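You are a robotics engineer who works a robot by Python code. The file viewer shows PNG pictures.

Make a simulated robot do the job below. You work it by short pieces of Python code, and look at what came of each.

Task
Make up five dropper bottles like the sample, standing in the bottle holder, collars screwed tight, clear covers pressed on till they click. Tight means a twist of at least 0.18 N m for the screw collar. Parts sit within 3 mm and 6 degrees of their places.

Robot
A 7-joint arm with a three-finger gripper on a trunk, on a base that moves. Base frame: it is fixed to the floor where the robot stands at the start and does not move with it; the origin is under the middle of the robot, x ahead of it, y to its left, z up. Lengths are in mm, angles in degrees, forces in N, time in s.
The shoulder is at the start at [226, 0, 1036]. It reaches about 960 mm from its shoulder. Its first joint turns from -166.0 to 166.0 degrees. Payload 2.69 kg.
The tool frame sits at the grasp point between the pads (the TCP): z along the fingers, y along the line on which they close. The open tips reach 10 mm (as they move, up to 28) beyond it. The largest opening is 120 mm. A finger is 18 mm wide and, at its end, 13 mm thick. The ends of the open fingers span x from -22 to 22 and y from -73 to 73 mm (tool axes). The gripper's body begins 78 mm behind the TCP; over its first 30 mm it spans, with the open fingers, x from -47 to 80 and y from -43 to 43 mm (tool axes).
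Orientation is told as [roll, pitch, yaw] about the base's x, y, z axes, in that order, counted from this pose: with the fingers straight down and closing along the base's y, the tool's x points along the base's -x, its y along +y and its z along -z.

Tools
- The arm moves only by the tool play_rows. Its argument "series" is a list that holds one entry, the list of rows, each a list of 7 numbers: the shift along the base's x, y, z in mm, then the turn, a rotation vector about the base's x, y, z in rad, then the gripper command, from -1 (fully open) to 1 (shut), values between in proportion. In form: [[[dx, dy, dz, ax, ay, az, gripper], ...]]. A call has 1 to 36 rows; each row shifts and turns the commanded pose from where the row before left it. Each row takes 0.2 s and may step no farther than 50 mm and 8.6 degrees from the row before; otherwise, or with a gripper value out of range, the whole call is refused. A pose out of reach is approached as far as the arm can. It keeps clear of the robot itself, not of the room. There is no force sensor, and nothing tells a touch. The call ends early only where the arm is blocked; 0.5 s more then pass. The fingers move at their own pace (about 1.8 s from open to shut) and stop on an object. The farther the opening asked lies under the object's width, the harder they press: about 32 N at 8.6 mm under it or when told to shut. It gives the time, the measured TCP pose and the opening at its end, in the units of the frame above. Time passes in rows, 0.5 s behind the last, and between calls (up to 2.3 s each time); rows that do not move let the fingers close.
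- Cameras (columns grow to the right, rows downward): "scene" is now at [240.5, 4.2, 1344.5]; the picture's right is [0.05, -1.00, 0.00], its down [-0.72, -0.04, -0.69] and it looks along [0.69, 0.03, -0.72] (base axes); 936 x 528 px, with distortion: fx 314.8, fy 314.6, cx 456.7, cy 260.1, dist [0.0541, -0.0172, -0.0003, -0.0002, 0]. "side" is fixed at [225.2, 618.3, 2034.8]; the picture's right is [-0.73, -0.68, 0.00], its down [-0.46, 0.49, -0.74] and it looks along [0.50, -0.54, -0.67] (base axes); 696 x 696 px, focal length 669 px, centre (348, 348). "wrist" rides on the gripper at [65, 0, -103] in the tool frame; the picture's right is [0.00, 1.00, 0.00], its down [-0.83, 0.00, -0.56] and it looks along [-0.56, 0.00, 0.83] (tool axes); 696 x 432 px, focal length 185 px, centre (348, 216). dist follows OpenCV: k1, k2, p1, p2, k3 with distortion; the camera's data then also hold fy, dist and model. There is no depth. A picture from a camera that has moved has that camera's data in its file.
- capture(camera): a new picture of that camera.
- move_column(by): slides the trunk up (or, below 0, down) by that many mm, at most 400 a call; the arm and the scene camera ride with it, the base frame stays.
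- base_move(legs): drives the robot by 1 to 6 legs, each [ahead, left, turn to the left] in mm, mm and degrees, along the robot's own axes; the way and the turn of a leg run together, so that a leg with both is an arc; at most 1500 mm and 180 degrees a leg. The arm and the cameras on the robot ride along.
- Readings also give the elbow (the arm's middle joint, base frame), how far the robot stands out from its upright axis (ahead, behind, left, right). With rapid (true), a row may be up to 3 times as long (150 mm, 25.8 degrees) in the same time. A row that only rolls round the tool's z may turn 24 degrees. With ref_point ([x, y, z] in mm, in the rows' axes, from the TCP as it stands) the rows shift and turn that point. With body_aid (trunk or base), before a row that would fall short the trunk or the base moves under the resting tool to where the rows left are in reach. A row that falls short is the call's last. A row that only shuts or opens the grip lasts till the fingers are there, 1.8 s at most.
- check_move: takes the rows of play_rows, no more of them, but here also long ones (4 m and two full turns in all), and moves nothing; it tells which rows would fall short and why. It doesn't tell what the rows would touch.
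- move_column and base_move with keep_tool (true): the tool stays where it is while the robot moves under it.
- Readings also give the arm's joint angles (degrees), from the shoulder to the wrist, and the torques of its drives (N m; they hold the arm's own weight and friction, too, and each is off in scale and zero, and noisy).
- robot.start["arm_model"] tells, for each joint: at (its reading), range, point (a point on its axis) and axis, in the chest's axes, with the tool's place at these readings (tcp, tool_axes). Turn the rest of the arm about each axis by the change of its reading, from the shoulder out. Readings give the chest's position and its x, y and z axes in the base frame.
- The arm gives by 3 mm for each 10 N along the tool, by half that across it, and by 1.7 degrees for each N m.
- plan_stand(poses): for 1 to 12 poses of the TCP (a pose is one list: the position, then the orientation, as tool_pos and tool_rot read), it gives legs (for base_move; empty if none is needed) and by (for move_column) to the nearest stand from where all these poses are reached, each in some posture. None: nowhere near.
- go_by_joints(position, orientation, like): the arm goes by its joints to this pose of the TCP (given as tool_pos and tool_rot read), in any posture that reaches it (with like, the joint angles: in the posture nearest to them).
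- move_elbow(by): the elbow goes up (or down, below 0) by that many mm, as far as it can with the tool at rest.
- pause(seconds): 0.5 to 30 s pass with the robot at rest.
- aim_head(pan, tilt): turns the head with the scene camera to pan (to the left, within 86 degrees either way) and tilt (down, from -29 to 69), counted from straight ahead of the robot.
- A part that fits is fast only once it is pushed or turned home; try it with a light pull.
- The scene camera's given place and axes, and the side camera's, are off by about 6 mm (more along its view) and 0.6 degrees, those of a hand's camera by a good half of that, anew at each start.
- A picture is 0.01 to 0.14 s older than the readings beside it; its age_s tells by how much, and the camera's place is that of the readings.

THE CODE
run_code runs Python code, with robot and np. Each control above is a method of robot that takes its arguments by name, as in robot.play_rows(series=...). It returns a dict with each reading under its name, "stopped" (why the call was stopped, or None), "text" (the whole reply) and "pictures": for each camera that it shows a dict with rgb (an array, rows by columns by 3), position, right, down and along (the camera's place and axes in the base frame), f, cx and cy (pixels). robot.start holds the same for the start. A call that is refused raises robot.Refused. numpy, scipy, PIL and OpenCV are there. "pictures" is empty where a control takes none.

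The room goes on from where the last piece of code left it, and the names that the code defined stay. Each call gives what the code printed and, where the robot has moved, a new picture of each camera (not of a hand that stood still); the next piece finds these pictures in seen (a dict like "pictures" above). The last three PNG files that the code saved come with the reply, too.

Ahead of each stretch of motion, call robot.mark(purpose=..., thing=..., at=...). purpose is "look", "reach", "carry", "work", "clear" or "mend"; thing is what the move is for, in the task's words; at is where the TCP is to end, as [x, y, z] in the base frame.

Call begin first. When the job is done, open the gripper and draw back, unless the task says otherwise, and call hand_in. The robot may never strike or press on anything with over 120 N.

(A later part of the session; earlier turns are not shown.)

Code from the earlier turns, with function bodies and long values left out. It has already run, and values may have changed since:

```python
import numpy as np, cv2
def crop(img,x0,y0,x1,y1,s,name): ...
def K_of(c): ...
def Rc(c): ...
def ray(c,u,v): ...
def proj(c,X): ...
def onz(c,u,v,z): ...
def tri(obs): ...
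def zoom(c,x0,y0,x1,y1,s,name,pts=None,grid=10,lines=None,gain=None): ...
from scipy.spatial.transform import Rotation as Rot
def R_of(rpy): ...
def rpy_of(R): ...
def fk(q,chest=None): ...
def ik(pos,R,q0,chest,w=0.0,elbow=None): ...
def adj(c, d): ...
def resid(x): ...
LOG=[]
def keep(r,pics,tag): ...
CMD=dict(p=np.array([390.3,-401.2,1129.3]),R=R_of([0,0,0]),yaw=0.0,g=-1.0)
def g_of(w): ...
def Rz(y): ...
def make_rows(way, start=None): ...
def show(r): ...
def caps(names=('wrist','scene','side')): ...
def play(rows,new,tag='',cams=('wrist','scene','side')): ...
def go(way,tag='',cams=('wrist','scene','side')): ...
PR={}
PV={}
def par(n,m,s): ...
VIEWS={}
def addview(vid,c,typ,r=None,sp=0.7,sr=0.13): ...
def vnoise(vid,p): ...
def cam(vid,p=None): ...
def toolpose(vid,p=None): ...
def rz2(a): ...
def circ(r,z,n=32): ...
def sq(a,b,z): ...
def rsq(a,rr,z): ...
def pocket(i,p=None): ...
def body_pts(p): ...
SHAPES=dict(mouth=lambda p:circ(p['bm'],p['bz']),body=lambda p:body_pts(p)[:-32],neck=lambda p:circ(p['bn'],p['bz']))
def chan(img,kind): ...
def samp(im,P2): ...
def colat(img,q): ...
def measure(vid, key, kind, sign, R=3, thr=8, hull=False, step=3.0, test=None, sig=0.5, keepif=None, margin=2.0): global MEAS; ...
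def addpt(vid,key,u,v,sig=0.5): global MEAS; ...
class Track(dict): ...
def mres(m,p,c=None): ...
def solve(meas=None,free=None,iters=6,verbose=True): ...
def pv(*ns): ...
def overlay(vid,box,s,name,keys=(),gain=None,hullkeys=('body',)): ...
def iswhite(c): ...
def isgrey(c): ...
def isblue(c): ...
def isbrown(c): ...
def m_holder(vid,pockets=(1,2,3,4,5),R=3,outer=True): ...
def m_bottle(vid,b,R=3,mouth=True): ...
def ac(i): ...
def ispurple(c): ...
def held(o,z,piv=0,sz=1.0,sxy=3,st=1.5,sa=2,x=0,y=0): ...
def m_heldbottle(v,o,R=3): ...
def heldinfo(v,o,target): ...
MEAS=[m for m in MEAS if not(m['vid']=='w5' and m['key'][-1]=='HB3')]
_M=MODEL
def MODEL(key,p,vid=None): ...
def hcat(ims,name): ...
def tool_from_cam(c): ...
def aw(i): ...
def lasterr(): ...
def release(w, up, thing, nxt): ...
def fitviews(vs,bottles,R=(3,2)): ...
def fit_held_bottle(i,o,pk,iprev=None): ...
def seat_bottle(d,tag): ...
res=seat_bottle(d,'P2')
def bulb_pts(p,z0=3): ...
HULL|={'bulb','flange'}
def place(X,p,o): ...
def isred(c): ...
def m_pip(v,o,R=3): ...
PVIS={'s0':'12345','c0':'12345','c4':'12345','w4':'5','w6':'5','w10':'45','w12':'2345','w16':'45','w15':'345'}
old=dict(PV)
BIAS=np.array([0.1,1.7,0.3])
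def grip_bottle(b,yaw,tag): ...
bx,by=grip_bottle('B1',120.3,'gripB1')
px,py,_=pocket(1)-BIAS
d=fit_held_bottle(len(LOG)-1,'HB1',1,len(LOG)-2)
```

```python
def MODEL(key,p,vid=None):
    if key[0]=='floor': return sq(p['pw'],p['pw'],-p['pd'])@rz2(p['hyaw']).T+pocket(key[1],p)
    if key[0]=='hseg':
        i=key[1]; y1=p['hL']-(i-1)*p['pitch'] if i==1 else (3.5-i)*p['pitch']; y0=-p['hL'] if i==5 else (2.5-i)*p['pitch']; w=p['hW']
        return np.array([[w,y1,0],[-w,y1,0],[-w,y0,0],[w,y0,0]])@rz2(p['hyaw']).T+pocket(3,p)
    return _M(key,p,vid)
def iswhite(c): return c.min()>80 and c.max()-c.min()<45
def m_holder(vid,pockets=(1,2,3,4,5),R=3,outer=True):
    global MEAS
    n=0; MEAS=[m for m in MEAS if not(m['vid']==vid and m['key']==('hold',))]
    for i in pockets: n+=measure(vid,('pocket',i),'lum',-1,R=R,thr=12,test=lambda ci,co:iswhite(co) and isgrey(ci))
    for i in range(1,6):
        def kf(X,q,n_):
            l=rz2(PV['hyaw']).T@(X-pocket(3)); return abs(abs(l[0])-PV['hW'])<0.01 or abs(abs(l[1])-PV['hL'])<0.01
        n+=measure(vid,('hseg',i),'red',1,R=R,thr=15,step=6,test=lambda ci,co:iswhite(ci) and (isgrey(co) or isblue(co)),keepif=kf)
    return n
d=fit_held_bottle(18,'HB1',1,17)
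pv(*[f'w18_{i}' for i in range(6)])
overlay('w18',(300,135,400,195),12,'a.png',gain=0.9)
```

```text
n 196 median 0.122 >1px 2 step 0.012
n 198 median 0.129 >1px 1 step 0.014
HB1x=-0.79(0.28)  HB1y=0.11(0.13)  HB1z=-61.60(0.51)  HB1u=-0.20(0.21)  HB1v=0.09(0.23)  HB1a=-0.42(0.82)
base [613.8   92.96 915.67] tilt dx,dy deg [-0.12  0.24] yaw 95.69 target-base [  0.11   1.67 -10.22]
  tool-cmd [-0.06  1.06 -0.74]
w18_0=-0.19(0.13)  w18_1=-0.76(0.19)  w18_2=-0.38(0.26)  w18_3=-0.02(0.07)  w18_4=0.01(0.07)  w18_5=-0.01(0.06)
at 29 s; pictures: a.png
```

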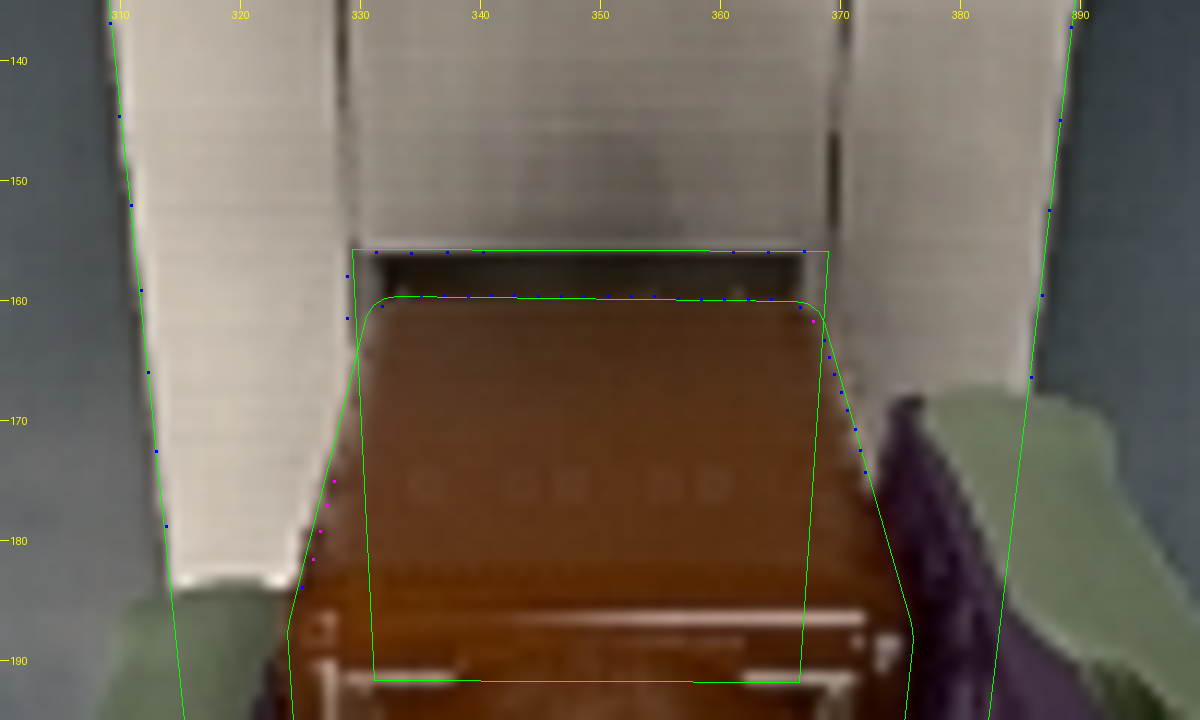

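```python
for k in list(PR):
    if k[0]=='w' and k[-2]=='_' and int(k[-1])<3: PR[k]=(0,0.7)
def aw(i):
    v=f'w{i}'; addview(v,LOG[i]['pics']['wrist'],'W',LOG[i]['r'],sp=0.7,sr=0.07); VIEWS[v]['tp'],VIEWS[v]['tR']=tool_from_cam(VIEWS[v]['c']); return v
res=seat_bottle(d,'P1'); print(res)
if res:
    x,y,zs=res
    go([([x,y,zs],None,g_of(56),1),([x,y,988],None,None,1)],'relP1',cams=('wrist',)); lasterr()
    bx,by,ba=PV['B4x']-BIAS[0],PV['B4y']-BIAS[1],PV['B4a']
    way=[([640,78,1015],94,None,1),([1020,-181,1012],68,None,10),([bx,by,992],ba,None,2)]
    rows,new=make_rows(way+[([bx,by,942],None,None,2)]); t=robot.check_move(series=[rows])['text']; print(t)
    if 'every row is in reach' in t:
        robot.mark(purpose="reach",thing="bottle",at=[bx,by,943])
        r=go(way,'aboveB4'); lasterr()
        i=len(LOG)-1; v=aw(i)
        fitviews([v],{v:'4'},R=(4,2)); pv('B4x','B4y','B4a'); print('  tool-cmd',np.round(toolpose(v)[0]-LOG[i]['cmd'][0],2))
        overlay(v,(250,100,550,320),3,'a.png',gain=0.7)
```

```text
# 19 enterP1 2 rows
t 29.9 pos [614.8, 95.9, 962.6] rot [0.3, 0.3, 96.2] open 36.1 stopped None
  cmd [613.9  94.6 960.8] 96.1 err [0.9 1.3 1.8] q [-110.8, 102.0, 63.2, 136.9, 61.7, 98.5, 52.7] tq [-0.86, 11.95, -7.61, -4.05, 0.17, -0.14, -0.21] elb [294.4, 252.2, 1127.8] trunk 0.0
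  cam-err [ 0.64  1.17 -0.68] rpy [ 0.16  0.17 96.18]
# 20 seatP1 2 rows
t 30.7 pos [613.6, 96.7, 947.6] rot [0.0, 0.3, 96.3] open 36.1 stopped None
  cmd [613.9  94.6 946.5] 96.1 err [-0.3  2.1  1.1] q [-111.0, 100.9, 65.2, 138.2, 63.8, 97.5, 52.6] tq [0.13, 12.48, -6.23, -3.09, 0.18, 0.18, -0.18] elb [293.7, 252.4, 1117.6] trunk 0.0
  cam-err [ 1.7   1.62 -0.02] rpy [6.000e-02 2.100e-01 9.619e+01]
(np.float64(613.9168218463636), np.float64(94.61134884499465), np.float64(946.4812175052616))
# 21 relP1 2 rows
t 32.0 pos [614.0, 95.9, 987.0] rot [-0.1, 0.2, 96.3] open 56.0 stopped None
  cmd [613.9  94.6 988. ] 96.1 err [ 0.1  1.3 -1. ] q [-110.7, 103.4, 59.4, 134.7, 58.4, 100.7, 53.1] tq [0.1, 12.39, -7.04, -5.02, 0.01, 0.25, -0.12] elb [297.2, 250.4, 1138.4] trunk 0.0
  cam-err [-1.16  2.04 -0.78] rpy [-9.000e-02  1.600e-01  9.621e+01]
every row is in reach
# 22 aboveB4 13 rows
t 35.1 pos [1063.4, -210.4, 993.9] rot [0.3, 0.0, 65.1] open 56.0 stopped None
  cmd [1063.9 -210.6  992. ] 64.9 err [-0.5  0.2  1.9] q [-6.0, 107.8, 95.1, 32.2, 76.1, 102.7, 88.1] tq [-0.54, 24.92, -4.69, -1.43, -0.01, 0.11, -0.18] elb [733.8, -84.6, 1143.2] trunk 0.0
  cam-err [-0.8   3.19  0.72] rpy [ 4.000e-01 -2.000e-02  6.521e+01]
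n 5320 median 0.115 >1px 62 step 0.922
n 5319 median 0.114 >1px 61 step 0.935
B4x=1064.13(0.57)  B4y=-208.06(0.73)  B4a=65.43(0.87)
  tool-cmd [-0.86  2.4   0.54]
at 35 s; pictures: scene, wrist, side, a.png
```

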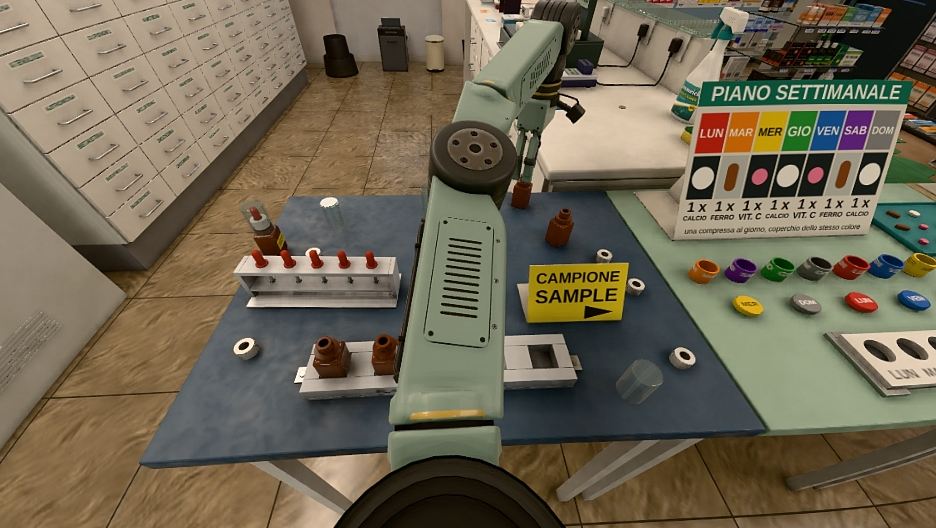

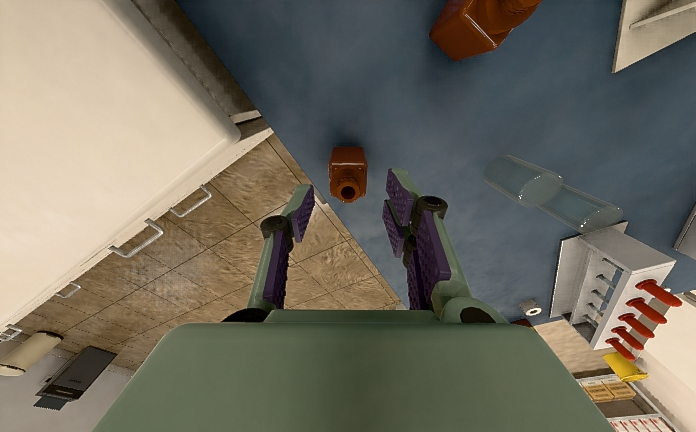

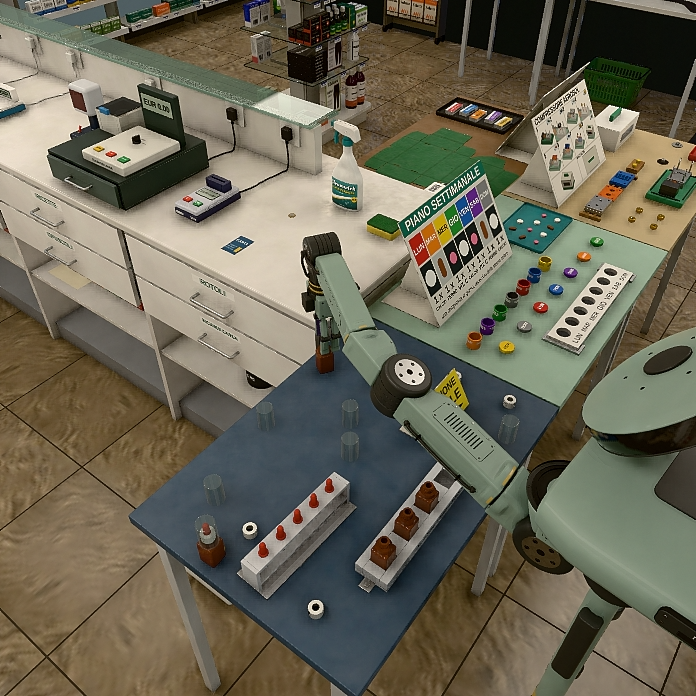

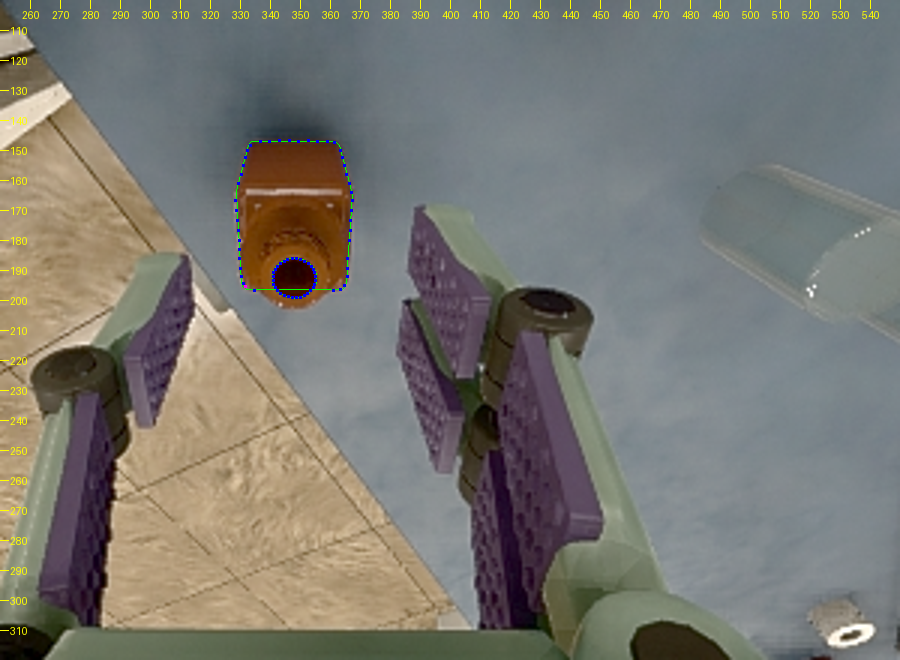

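```python
cs=cam('s0');cc=cam('c4')
print(tri([(cs,416.3,410),(cc,529.8,264.7)]))
print(tri([(cs,454,368),(cc,628.5,262)]))
for u,v in((517,283.5),(527,322.3),(622,319.5)): print(onz(cc,u,v,881))
print(onz(cs,399.5,429.5,881))
```

```text
(array([ 767.09653426, -185.23940876,  971.19868844]), [array([-0. , -0.2]), array([-0.2,  0.2])])
(array([ 784.88993197, -343.86188999,  970.83030859]), [array([-0.,  0.]), array([-0.,  0.])])
[ 804.36433281 -181.25850978  881.        ]
[ 718.96707376 -191.40564662  881.        ]
[ 736.2898702 -352.5558898  881.       ]
[ 803.50786715 -181.27146664  881.        ]
at 35 s; pictures: none, as the robot has not moved
```

```python
BIAS=np.array([-0.6,2.3,0.3])
bx,by=grip_bottle('B4',65.2,'gripB4')
BIAS=np.array([0,1.6,0.])
px,py,_=pocket(4)-BIAS
robot.mark(purpose="carry",thing="bottle",at=[px,py,946])
r=go([([bx,by,972],None,None,1),([bx-28,by+6,1006],68,None,1),([bx-70,by+17,1026],72,None,1),([860,-155,1040],82,None,3),([730,-135,1038],91,None,3),([685,-132,1024],94,None,1),([650,py,1000],96,None,1),([px,py,978],96.1,None,2)],'overP4'); lasterr()
d=fit_held_bottle(len(LOG)-1,'HB4',4,len(LOG)-2)
```

```text
# 23 gripB4 3 rows
t 36.7 pos [1064.9, -210.3, 941.8] rot [-0.1, 0.3, 65.1] open 35.9 stopped None
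  cmd [1064.7 -210.4  942.2] 65.2 err [ 0.2  0.1 -0.4] q [-10.1, 104.3, 95.1, 40.8, 76.6, 97.4, 84.1] tq [-0.54, 24.79, -6.09, -1.89, 0.02, 0.07, -0.1] elb [739.9, -58.2, 1122.6] trunk 0.0
  cam-err [-0.57  0.5  -1.08] rpy [1.000e-02 1.500e-01 6.516e+01]
# 24 overP4 13 rows
t 39.7 pos [637.0, -129.1, 977.9] rot [-0.2, 0.1, 96.1] open 35.9 stopped None
  cmd [ 638.  -130.1  978. ] 96.1 err [-1.   1.  -0.1] q [-69.7, 110.4, 58.3, 140.9, 53.1, 92.3, 6.2] tq [0.09, 10.21, -5.61, -5.85, -0.2, 0.08, -0.08] elb [531.2, 215.3, 1178.4] trunk 0.0
  cam-err [0.6  1.23 0.49] rpy [-9.000e-02 -8.000e-02  9.604e+01]
n 315 median 0.149 >1px 5 step 0.015
n 315 median 0.155 >1px 4 step 0.023
HB4x=0.65(0.29)  HB4y=0.02(0.13)  HB4z=-61.26(0.52)  HB4u=-0.05(0.21)  HB4v=0.03(0.24)  HB4a=-0.25(0.87)
base [ 638.5  -128.25  916.53] tilt dx,dy deg [-0.14 -0.04] yaw 95.79 target-base [ -0.49  -0.28 -11.3 ]
  tool-cmd [ 0.44  1.19 -0.21]
at 40 s; pictures: scene, wrist, side, a.png
```

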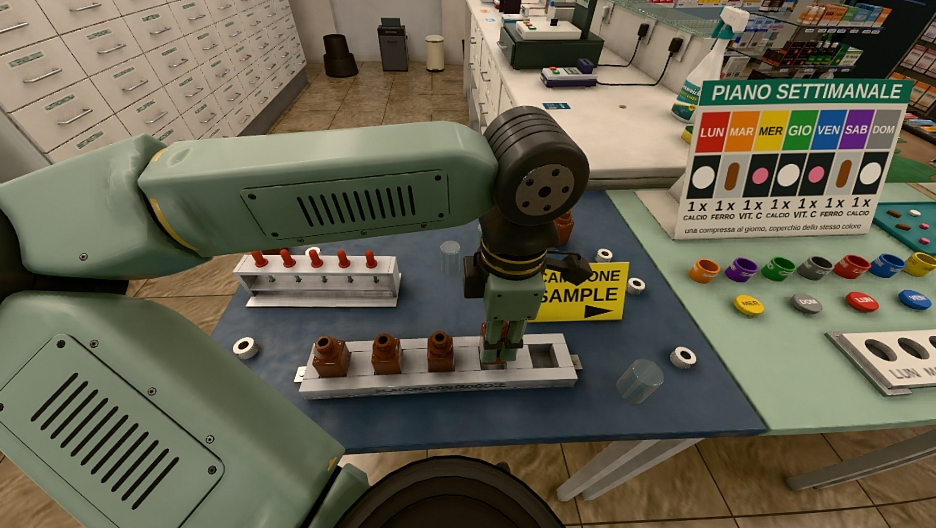

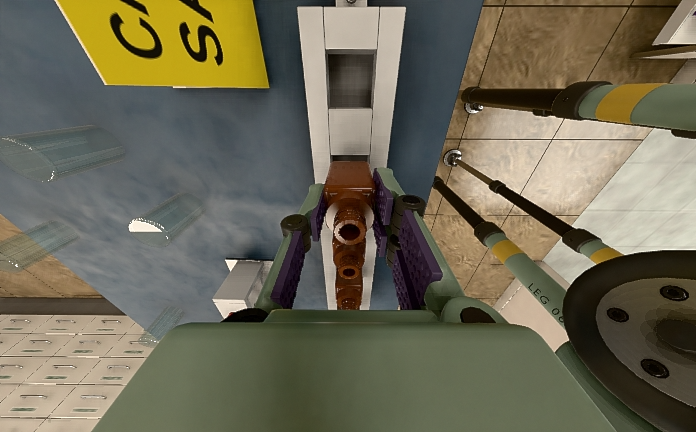

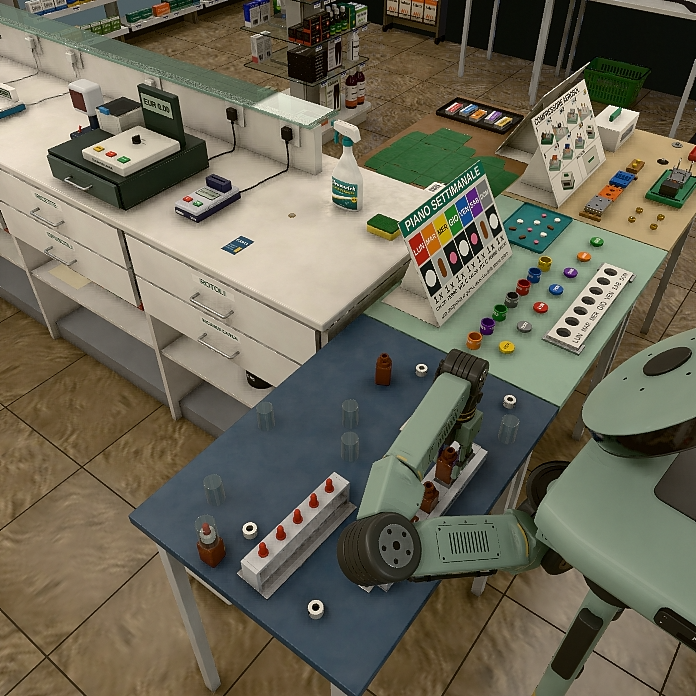

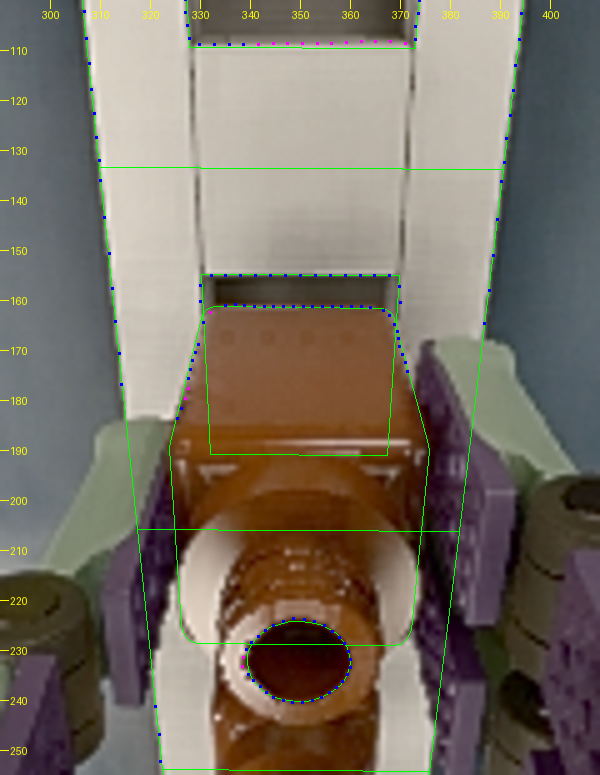

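```python
res=seat_bottle(d,'P4'); print(res)
if res:
    x,y,zs=res
    go([([x,y,zs],None,g_of(56),1),([x,y,988],None,None,1)],'relP4',cams=('wrist',)); lasterr()
    bx,by,ba=PV['B5x']-BIAS[0],PV['B5y']-BIAS[1],PV['B5a']+90
    way=[([662,-141,1020],99,None,1),([890,-255,1020],120,None,6),([bx,by,992],ba,None,2)]
    robot.mark(purpose="reach",thing="bottle",at=[bx,by,943])
    r=go(way,'aboveB5'); lasterr()
    i=len(LOG)-1; v=aw(i)
    fitviews([v],{v:'5'},R=(4,2)); pv('B5x','B5y','B5a'); print('  tool-cmd',np.round(toolpose(v)[0]-LOG[i]['cmd'][0],2))
    overlay(v,(250,0,550,220),3,'a.png',gain=0.7)
```

```text
# 25 enterP4 2 rows
t 40.5 pos [638.1, -129.6, 959.2] rot [-0.1, 0.2, 96.1] open 35.9 stopped None
  cmd [ 637.5 -130.4  959.7] 96.1 err [ 0.6  0.8 -0.5] q [-69.6, 109.6, 61.2, 142.7, 55.7, 90.4, 5.7] tq [-0.37, 10.19, -6.02, -4.71, 0.03, 0.14, -0.2] elb [536.3, 219.4, 1174.5] trunk 0.0
  cam-err [-0.2   1.14 -0.35] rpy [-0.12  0.13 96.02]
# 26 seatP4 2 rows
t 41.2 pos [637.6, -130.1, 946.7] rot [-0.1, 0.2, 96.1] open 35.9 stopped None
  cmd [ 637.5 -130.4  945.4] 96.1 err [0.1 0.3 1.3] q [-69.4, 109.0, 63.3, 143.9, 57.7, 89.2, 5.2] tq [0.22, 10.35, -4.22, -3.94, -0.03, 0.0, -0.12] elb [536.1, 216.9, 1165.6] trunk 0.0
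  cam-err [0.53 2.92 1.  ] rpy [-1.800e-01  9.000e-02  9.608e+01]
(np.float64(637.5313939406587), np.float64(-130.41641055585018), np.float64(945.3968100198808))
# 27 relP4 2 rows
t 42.7 pos [636.2, -130.8, 987.7] rot [-0.1, 0.2, 96.1] open 55.9 stopped None
  cmd [ 637.5 -130.4  988. ] 96.1 err [-1.3 -0.4 -0.3] q [-69.5, 110.9, 56.7, 140.1, 51.6, 93.1, 6.1] tq [-0.45, 9.99, -5.19, -5.65, 0.0, 0.18, -0.23] elb [532.9, 215.4, 1184.0] trunk 0.0
  cam-err [-1.44  0.34 -0.19] rpy [-1.700e-01  8.000e-02  9.603e+01]
# 28 aboveB5 9 rows
t 44.9 pos [932.1, -276.2, 991.4] rot [0.3, 0.0, 123.8] open 55.9 stopped None
  cmd [ 932.8 -276.   992. ] 123.7 err [-0.7 -0.2 -0.6] q [-21.8, 112.0, 87.7, 77.5, 68.6, 96.8, -1.1] tq [-0.03, 19.45, -9.16, -3.2, -0.06, 0.1, -0.19] elb [714.2, 6.6, 1168.1] trunk 0.0
  cam-err [-0.9   3.04 -1.73] rpy [2.9000e-01 3.0000e-02 1.2393e+02]
n 5726 median 0.119 >1px 66 step 0.835
n 5723 median 0.119 >1px 64 step 0.844
B5x=932.22(0.46)  B5y=-273.53(0.60)  B5a=34.24(0.95)
  tool-cmd [-0.94  2.57 -1.65]
at 45 s; pictures: scene, wrist, side, a.png
```

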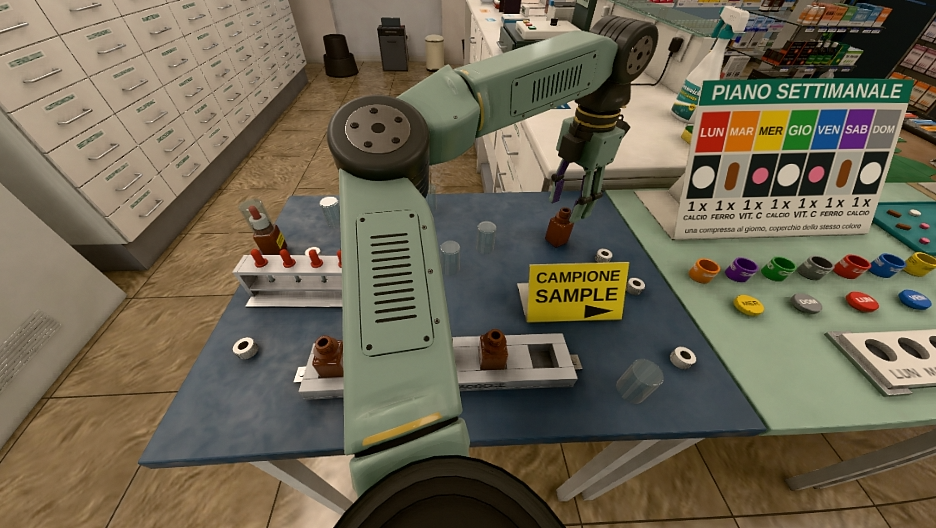

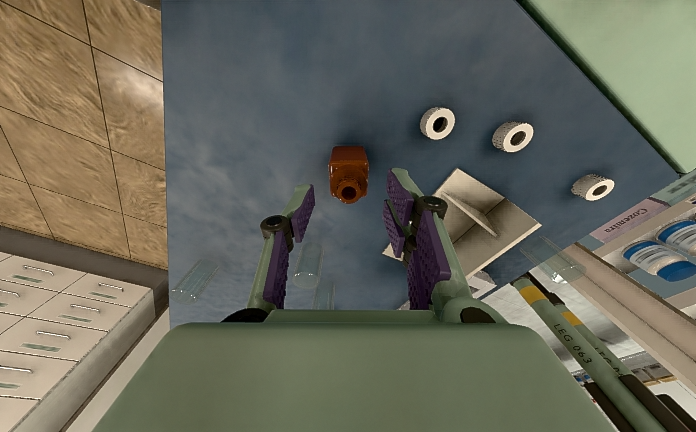

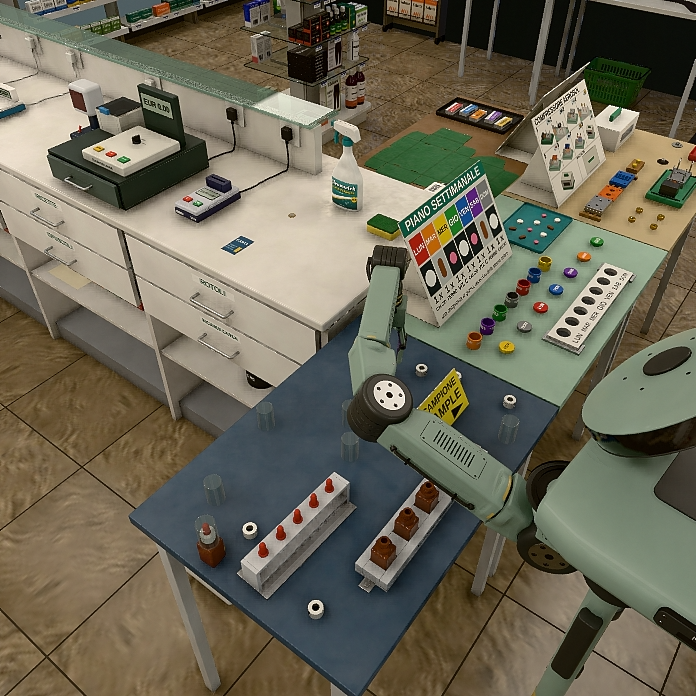

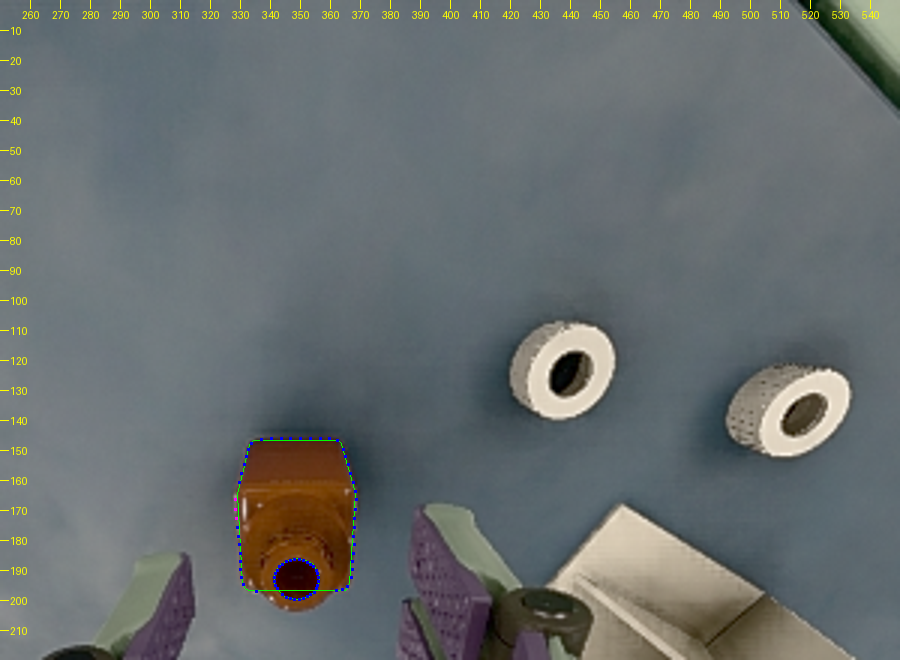

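```python
BIAS=np.array([-0.9,2.3,0.3])
bx,by=grip_bottle('B5',124.0,'gripB5')
BIAS=np.array([0,1.3,0.])
px,py,_=pocket(5)-BIAS
robot.mark(purpose="carry",thing="bottle",at=[px,py,946])
r=go([([bx,by,975],None,None,1),([bx-18,by+4,1014],121,None,1),([bx-52,by+12,1042],117,None,1),([bx-96,by+23,1052],112,None,1),([745,-228,1052],103,None,2),([703,-218,1038],99,None,1),([668,-210,1012],97,None,1),([px+4,py-1,990],96.1,None,1),([px,py,978],96.1,None,1)],'overP5'); lasterr()
d=fit_held_bottle(len(LOG)-1,'HB5',5,len(LOG)-2)
```

```text
# 29 gripB5 3 rows
t 46.5 pos [931.5, -273.8, 942.7] rot [0.2, 0.0, 124.1] open 36.1 stopped None
  cmd [ 933.1 -275.8  942.2] 124.0 err [-1.6  2.   0.5] q [-22.9, 108.7, 90.2, 81.7, 71.4, 92.5, -3.2] tq [-0.84, 19.96, -9.59, -2.86, -0.05, 0.13, -0.17] elb [719.8, 19.1, 1150.2] trunk 0.0
  cam-err [-1.12  0.91 -1.31] rpy [ 6.000e-02 -8.000e-02  1.241e+02]
# 30 overP5 10 rows
t 48.9 pos [646.6, -202.6, 977.3] rot [-0.1, 0.0, 95.9] open 36.1 stopped None
  cmd [ 646.2 -204.3  978. ] 96.1 err [ 0.4  1.7 -0.7] q [-49.5, 106.7, 61.6, 136.6, 58.0, 95.9, -8.9] tq [-0.8, 11.37, -6.85, -5.26, -0.07, 0.1, -0.09] elb [635.0, 152.6, 1155.8] trunk 0.0
  cam-err [ 0.64  1.87 -1.82] rpy [-1.000e-01  1.000e-02  9.598e+01]
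n 191 median 0.153 >1px 2 step 0.026
n 201 median 0.167 >1px 1 step 0.022
HB5x=-1.11(0.28)  HB5y=0.10(0.13)  HB5z=-61.93(0.50)  HB5u=-0.15(0.21)  HB5v=0.34(0.23)  HB5a=0.01(0.87)
base [ 647.56 -203.89  913.95] tilt dx,dy deg [-0.29  0.32] yaw 95.98 target-base [-1.4   0.86 -8.93]
  tool-cmd [ 1.13  1.8  -2.12]
at 49 s; pictures: scene, wrist, side, a.png
```

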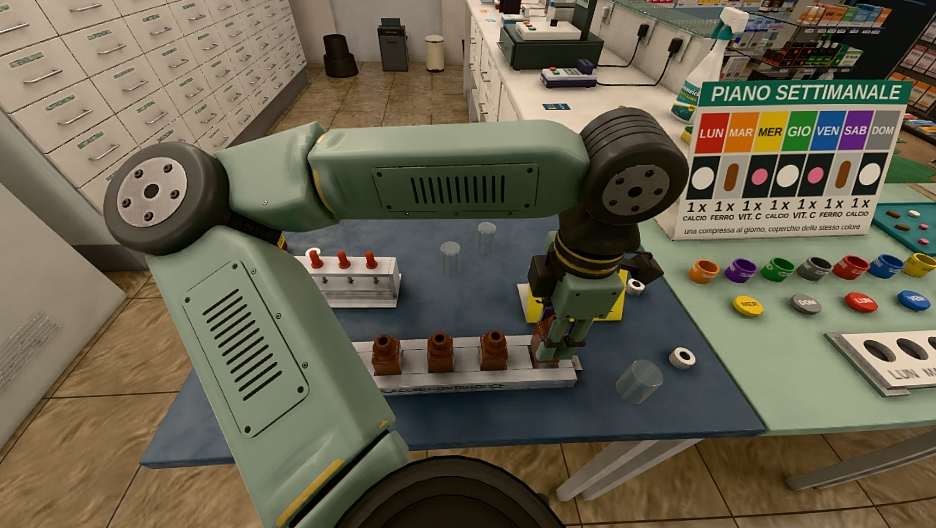

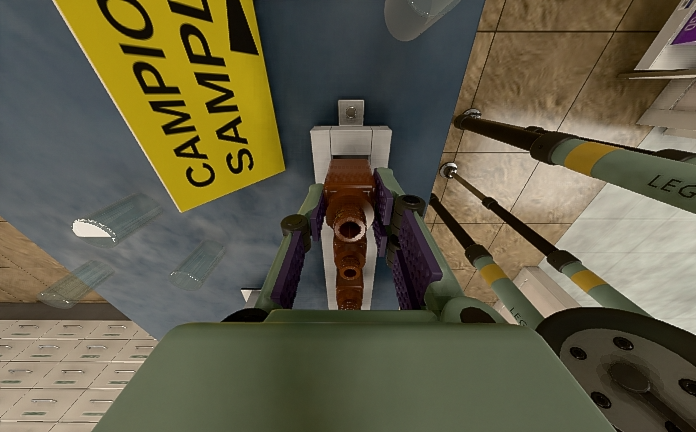

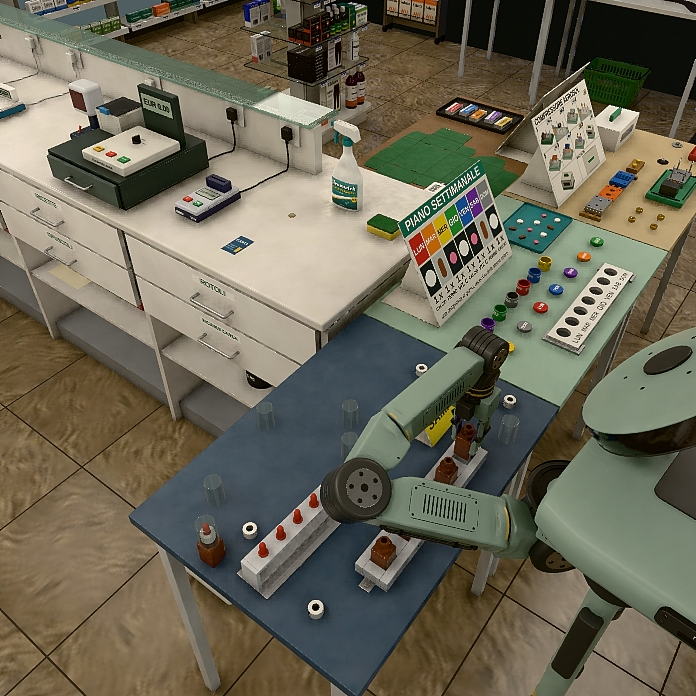

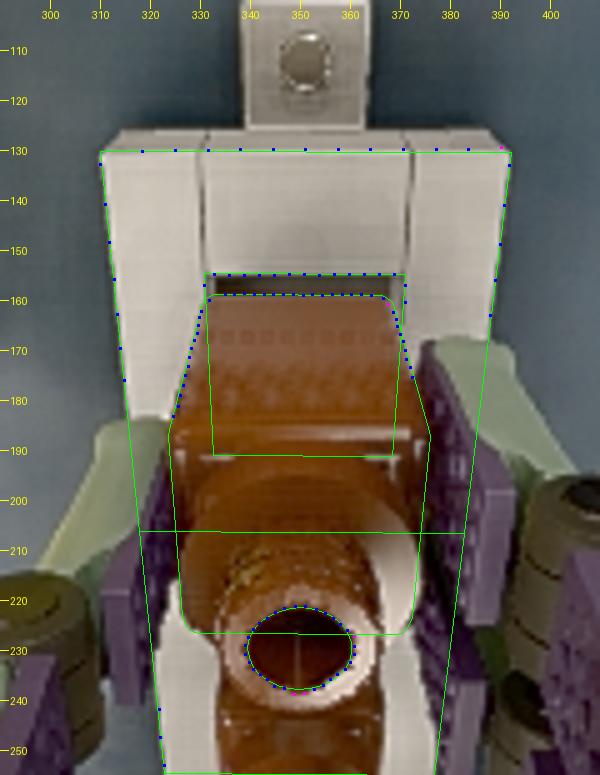

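```python
res=seat_bottle(d,'P5'); print(res)
if res:
    x,y,zs=res
    go([([x,y,zs],None,g_of(52),1),([x,y,990],None,None,1)],'relP5',cams=('wrist',)); lasterr()
    BIAS=np.array([-0.2,1.6,-0.3])
    bx,by=PV['P5x']-BIAS[0],PV['P5y']-BIAS[1]
    robot.mark(purpose="reach",thing="pipette",at=[bx,by,982])
    r=go([([658,-178,1018],96,g_of(32),1),([755,38,1028],93.5,None,5),([bx,by,1014],93.2,None,2)],'abovePip5'); lasterr()
    i=len(LOG)-1; v=aw(i)
    for R_ in(3,2):
        m_holder(v,R=R_)
        for k in '345': m_pip(v,'P'+k,R_)
        solve(iters=3)
    pv('P5x','P5y'); print('  tool-cmd',np.round(toolpose(v)[0]-LOG[i]['cmd'][0],2))
    overlay(v,(290,150,410,280),8,'a.png',gain=0.7)
```

```text
# 31 enterP5 2 rows
t 49.9 pos [645.3, -202.7, 963.4] rot [-0.1, 0.0, 96.0] open 36.1 stopped None
  cmd [ 644.8 -203.5  962.1] 96.1 err [0.5 0.8 1.3] q [-49.8, 105.8, 63.6, 138.3, 59.9, 94.6, -9.3] tq [-0.72, 11.29, -6.99, -4.31, 0.01, 0.03, -0.11] elb [631.9, 157.7, 1148.0] trunk 0.0
  cam-err [ 0.48  3.39 -0.2 ] rpy [-8.000e-02  3.000e-02  9.593e+01]
# 32 seatP5 2 rows
t 50.8 pos [644.7, -201.0, 946.6] rot [-0.1, 0.1, 96.0] open 36.1 stopped None
  cmd [ 644.8 -203.5  947.8] 96.1 err [-0.1  2.5 -1.2] q [-49.8, 105.1, 65.7, 139.6, 61.9, 93.4, -9.8] tq [-0.09, 11.26, -7.32, -4.26, 0.0, 0.0, -0.14] elb [636.2, 157.4, 1143.8] trunk 0.0
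  cam-err [-0.    1.54 -1.29] rpy [-5.000e-02  1.100e-01  9.596e+01]
(np.float64(644.7546995004141), np.float64(-203.4689777530554), np.float64(947.7698360108844))
# 33 relP5 2 rows
t 52.2 pos [645.3, -202.5, 988.0] rot [-0.1, 0.1, 96.0] open 51.9 stopped None
  cmd [ 644.8 -203.5  990. ] 96.1 err [ 0.5  1.  -2. ] q [-49.6, 107.6, 59.8, 135.8, 56.2, 96.7, -8.8] tq [-0.49, 11.05, -7.15, -4.92, -0.13, 0.16, -0.15] elb [632.8, 151.2, 1161.7] trunk 0.0
  cam-err [-0.53  0.83 -1.77] rpy [-1.7e-01  6.0e-02  9.6e+01]
# 34 abovePip5 8 rows
t 54.3 pos [771.4, 74.5, 1015.7] rot [0.2, 0.2, 93.6] open 31.7 stopped None
  cmd [ 772.   74. 1014.] 93.2 err [-0.6  0.5  1.7] q [-81.8, 106.4, 67.7, 110.9, 65.8, 103.8, 51.1] tq [-0.07, 15.11, -9.12, -3.16, -0.03, 0.05, -0.25] elb [468.8, 247.7, 1148.9] trunk 0.0
  cam-err [0.64 0.61 0.55] rpy [ 0.14  0.22 93.57]
n 6110 median 0.122 >1px 74 step 0.784
n 6107 median 0.122 >1px 69 step 0.872
P5x=771.80(0.27)  P5y=75.48(0.46)
  tool-cmd [0.51 1.01 0.76]
at 54 s; pictures: scene, wrist, side, a.png
```

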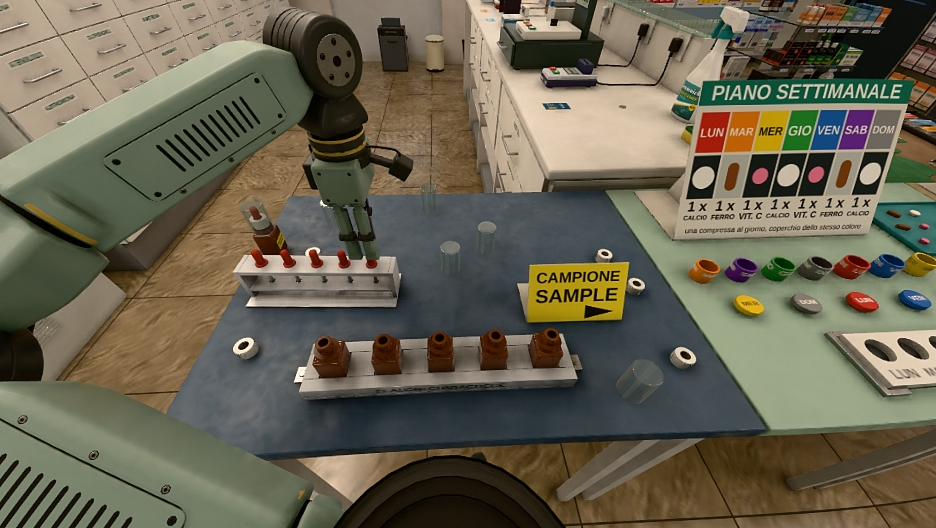

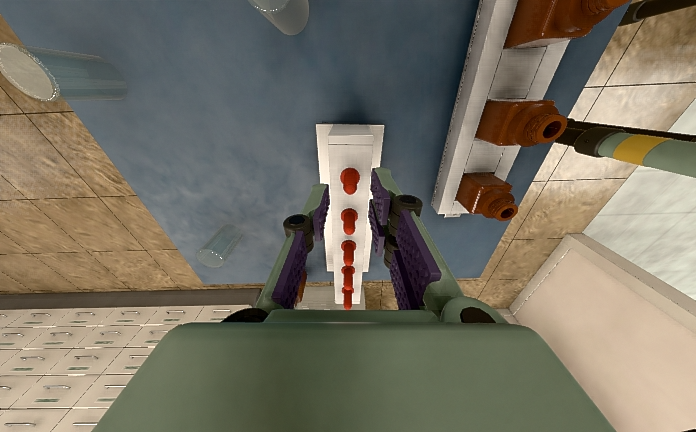

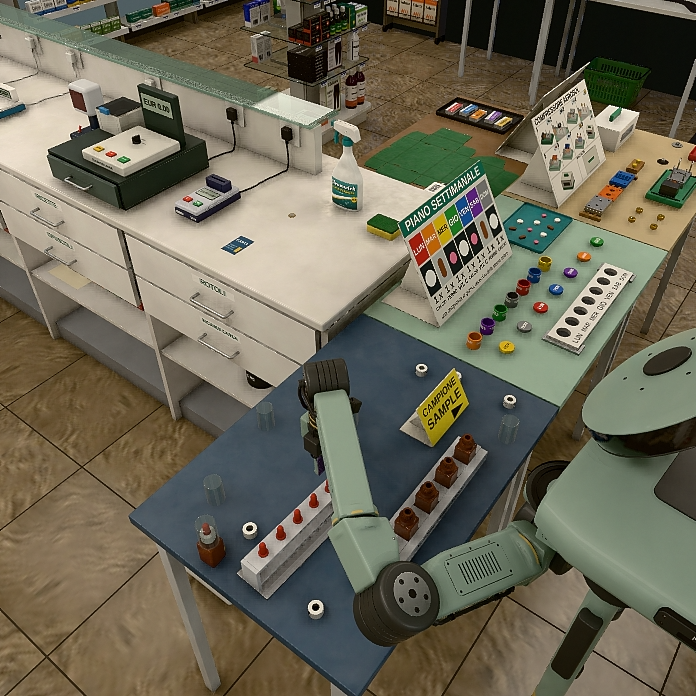

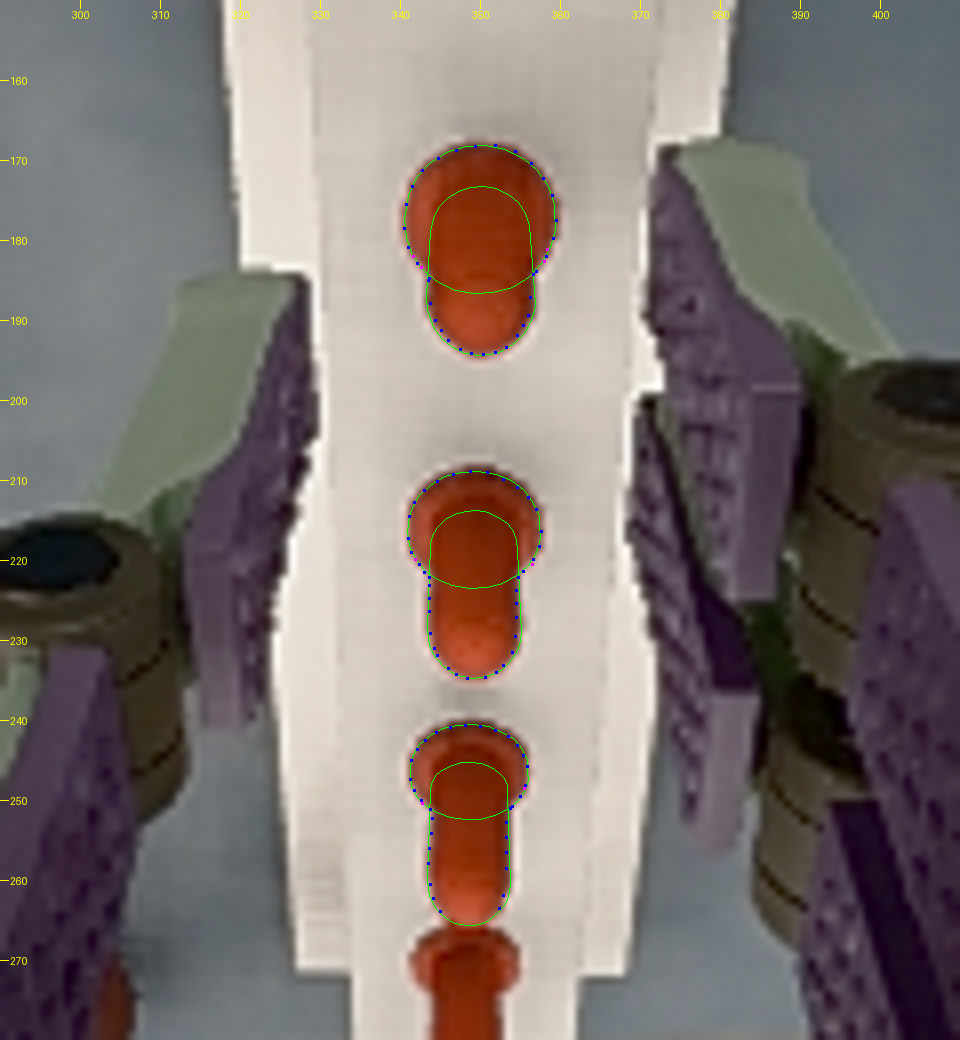

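```python
par('tip32',27,5); par('gap32',0,0.5)
for (sx,off,sy),(u,v) in {(1,0,-1):(328.3,184.2),(-1,0,-1):(330,203.5),(1,1,1):(372,168.3),(-1,1,1):(370.5,191),(1,-1,1):(369.8,199.5),(-1,-1,1):(368.3,217.5)}.items():
    f=(lambda sx,off,sy:lambda p:[off*p['fx']+sx*p['padw'],sy*(15.85+p['gap32']),p['tip32']])(sx,off,sy); addpt('w34',('toolpt',f),u,v,0.6)
par('nz',4,2)
def place(X,p,o):
    z=p['fz'] if o[0]=='P' else p['nz'] if o[0]=='N' else 0
    if o+'u' in p: X=X@Rot.from_rotvec(np.radians([p[o+'u'],p[o+'v'],0])).as_matrix().T
    return X@rz2(p.get(o+'a',0)).T+np.array([p[o+'x'],p[o+'y'],p['zt']+z+p.get(o+'z',0)])
for k in range(1,6):
    q=pocket(k); par(f'N{k}x',q[0],1.5); par(f'N{k}y',q[1],1.5); par(f'N{k}a',6.1,2)
def m_mouth(v,k,R=2.5): return measure(v,('mouth',f'N{k}'),'red',-1,R=R,thr=8,step=2,test=lambda ci,co:ci[0]<co[0]*0.75 and co[0]>co[2]+15)
for i in(19,20,21,25,26,27,31,32,33): v=aw(i); m_holder(v,R=2)
ac(34); m_holder('c34',R=2)
NV={'w9':'3','w12':'3','w13':'3','w15':'23','w18':'2','w21':'12','w24':'3','w27':'34','w30':'4','w33':'45','w34':'12','c34':'12345'}
for R_ in(3,2):
    for v,ks in NV.items():
        for k in ks: m_mouth(v,k,R_)
    solve(iters=3)
pv('tip70','tip32','gap32','zt','nz','bz','bm','hz','fz'); pv(*[f'W{i}' for i in range(6)])
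for k in range(1,6): pv(f'N{k}x',f'N{k}y'); print('   vs pocket',np.round([PV[f'N{k}x'],PV[f'N{k}y']]-pocket(k)[:2],2))
print([(m['vid'],m['key'][1],len(m['I']),round(np.abs(mres(m,PV)).mean(),2)) for m in MEAS if m['key'][0]=='mouth' and m['key'][1][0]=='N'])
for i in range(4,35):
    if f'w{i}' in VIEWS: print(i,np.round(LOG[i]['cmd'][0]),np.round(toolpose(f'w{i}')[0]-LOG[i]['cmd'][0],1),np.round(np.array(LOG[i]['r']['tool_pos'])-LOG[i]['cmd'][0],1))
```

```text
n 7548 median 0.123 >1px 98 step 0.798
n 7546 median 0.121 >1px 87 step 0.788
tip70=23.97(0.94)  tip32=27.47(0.97)  gap32=0.42(0.21)  zt=879.77(0.61)  nz=4.32(0.25)  bz=81.28(0.14)  bm=6.07(0.02)  hz=25.22(0.27)  fz=69.68(0.23)
W0=-0.90(0.16)  W1=-1.67(0.43)  W2=-3.16(0.53)  W3=0.14(0.03)  W4=0.23(0.04)  W5=0.17(0.04)
N1x=614.35(0.26)  N1y=95.66(0.38)
   vs pocket [0.49 0.7 ]
N2x=621.62(0.21)  N2y=20.24(0.35)
   vs pocket [-0.27 -0.22]
N3x=629.97(0.19)  N3y=-53.39(0.34)
   vs pocket [0.06 0.65]
N4x=638.07(0.21)  N4y=-127.96(0.37)
   vs pocket [0.13 0.58]
N5x=645.02(0.26)  N5y=-202.69(0.39)
   vs pocket [-0.93  0.35]
[('w9', 'N3', 32, np.float64(0.2)), ('w12', 'N3', 31, np.float64(0.26)), ('w13', 'N3', 29, np.float64(0.52)), ('w15', 'N2', 32, np.float64(0.19)), ('w15', 'N3', 30, np.float64(0.32)), ('w18', 'N2', 31, np.float64(0.25)), ('w21', 'N1', 32, np.float64(0.28)), ('w21', 'N2', 29, np.float64(0.2)), ('w24', 'N3', 18, np.float64(0.2)), ('w27', 'N3', 16, np.float64(0.16)), ('w27', 'N4', 32, np.float64(0.12)), ('w30', 'N4', 18, np.float64(0.18)), ('w33', 'N4', 16, np.float64(0.16)), ('w33', 'N5', 32, np.float64(0.09)), ('w34', 'N1', 19, np.float64(0.18)), ('w34', 'N2', 31, np.float64(0.13)), ('c34', 'N1', 16, np.float64(0.11)), ('c34', 'N2', 16, np.float64(0.22)), ('c34', 'N3', 16, np.float64(0.2)), ('c34',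 'N4', 16, np.float64(0.19)), ('c34', 'N5', 16, np.float64(0.17))]
4 [ 742.  -65. 1005.] [ 0.2  0.9 -0.6] [-0.2  0.4 -0.3]
5 [743. -64. 943.] [-0.3  0.3 -1.3] [-0.7 -0.8 -0.4]
6 [629. -54. 979.] [-0.9 -0.2 -0.2] [-0.1 -0.7  0.3]
7 [630. -54. 960.] [-0.1 -0.1 -0.3] [ 0.  -0.2  1. ]
8 [630. -54. 946.] [0.  0.1 0.3] [-0.5 -1.1  0.4]
9 [630. -54. 985.] [-0.4  0.5 -0.9] [-1.5  1.  -0.6]
10 [944. -39. 992.] [-1.   0.5  1.1] [-0.5  1.4  1.7]
11 [943. -39. 942.] [-0.   1.6 -0.5] [-0.3 -1.2  1.3]
12 [622.  20. 978.] [-0.1  1.7  0.1] [-0.5  1.   0.5]
13 [622.  20. 961.] [-0.1  0.8 -0.7] [ 0.   0.3 -1.8]
14 [622.  20. 946.] [-0.2  1.   1.4] [0.  1.2 1.4]
15 [622.  20. 988.] [-0.7  2.6  2.2] [-0.9  1.7  2.7]
16 [947.  99. 992.] [0.3 1.7 0.5] [-0.1  0.6  0.8]
17 [946.  98. 942.] [ 0.5  2.5 -0.6] [-0.5  1.6  1.6]
18 [614.  93. 978.] [-0.1  1.2 -0.7] [-1.2  0.1 -1.3]
19 [614.  95. 961.] [0.6 1.5 0. ] [0.9 1.3 1.8]
20 [614.  95. 946.] [0.5 1.5 0.4] [-0.3  2.1  1.1]
21 [614.  95. 988.] [-0.6  1.4 -0.6] [ 0.1  1.3 -1. ]
22 [1064. -211.  992.] [-1.1  2.5  0.6] [-0.5  0.2  1.9]
23 [1065. -210.  942.] [-0.6  0.5 -1.1] [ 0.2  0.1 -0.4]
24 [ 638. -130.  978.] [ 0.3  1.3 -0.2] [-1.   1.  -0.1]
25 [ 638. -130.  960.] [ 0.7  1.6 -1. ] [ 0.6  0.8 -0.5]
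26 [ 638. -130.  945.] [0.6 2.6 0.7] [0.1 0.3 1.3]
27 [ 638. -130.  988.] [-0.8 -0.2 -0.6] [-1.3 -0.4 -0.3]
28 [ 933. -276.  992.] [-1.2  2.4 -1.6] [-0.7 -0.2 -0.6]
29 [ 933. -276.  942.] [-1.1  0.9 -1.3] [-1.6  2.   0.5]
30 [ 646. -204.  978.] [ 0.9  1.9 -1.6] [ 0.4  1.7 -0.7]
31 [ 645. -203.  962.] [ 0.7  2.2 -1. ] [0.5 0.8 1.3]
32 [ 645. -203.  948.] [ 0.3  1.7 -1.1] [-0.1  2.5 -1.2]
33 [ 645. -203.  990.] [ 0.1  0.8 -1.6] [ 0.5  1.  -2. ]
34 [ 772.   74. 1014.] [0.5 1.  0.8] [-0.6  0.5  1.7]
at 54 s; pictures: none, as the robot has not moved
```

```python
bx,by=772.2,74.4
robot.mark(purpose="reach",thing="pipette",at=[bx,by,984])
go([([bx,by,994],None,g_of(24),1),([bx,by,984.3],None,None,1),([bx,by,984.3],None,g_of(5),1)],'gripPip5',cams=('wrist',)); lasterr()
px,py=PV['N5x']+0.9,PV['N5y']-1.4
robot.mark(purpose="carry",thing="pipette",at=[px,py,1000])
r=go([([bx,by,1000],None,None,1),([bx,by,1060],None,None,2),([bx-12,by-26,1080],93.5,None,1),([662,-168,1084],96,None,5),([px,py,1076],96.1,None,2)],'overN5'); lasterr()
hcat([zoom(LOG[-2]['pics']['wrist'],310,140,390,250,8,None,gain=0.75),zoom(LOG[-1]['pics']['wrist'],310,140,390,250,8,None,gain=0.75)],'a.png')
zoom(LOG[-1]['pics']['scene'],510,240,630,380,7,'b.png',gain=0.75)
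```

```text
# 35 gripPip5 3 rows
t 55.7 pos [770.5, 74.8, 984.8] rot [0.0, 0.1, 93.2] open 11.2 stopped None
  cmd [772.2  74.4 984.3] 93.2 err [-1.7  0.4  0.5] q [-82.5, 104.1, 70.2, 113.9, 68.7, 101.6, 50.8] tq [-0.26, 14.72, -8.67, -3.19, -0.09, 0.24, -0.12] elb [470.2, 253.6, 1137.2] trunk 0.0
  cam-err [-0.63  0.6   0.57] rpy [-4.000e-02 -6.000e-02  9.327e+01]
# 36 overN5 11 rows
t 58.4 pos [647.5, -203.7, 1076.1] rot [0.0, 0.0, 96.4] open 11.2 stopped None
  cmd [ 645.9 -204.1 1076. ] 96.1 err [1.6 0.4 0.1] q [-51.1, 116.0, 51.4, 124.9, 45.9, 102.1, -4.3] tq [-0.63, 10.17, -6.23, -6.12, -0.16, 0.17, -0.09] elb [607.1, 143.6, 1214.7] trunk 0.0
  cam-err [0.38 1.53 0.05] rpy [ 2.00e-02 -1.30e-01  9.63e+01]
at 58 s; pictures: scene, wrist, side, a.png, b.png
```

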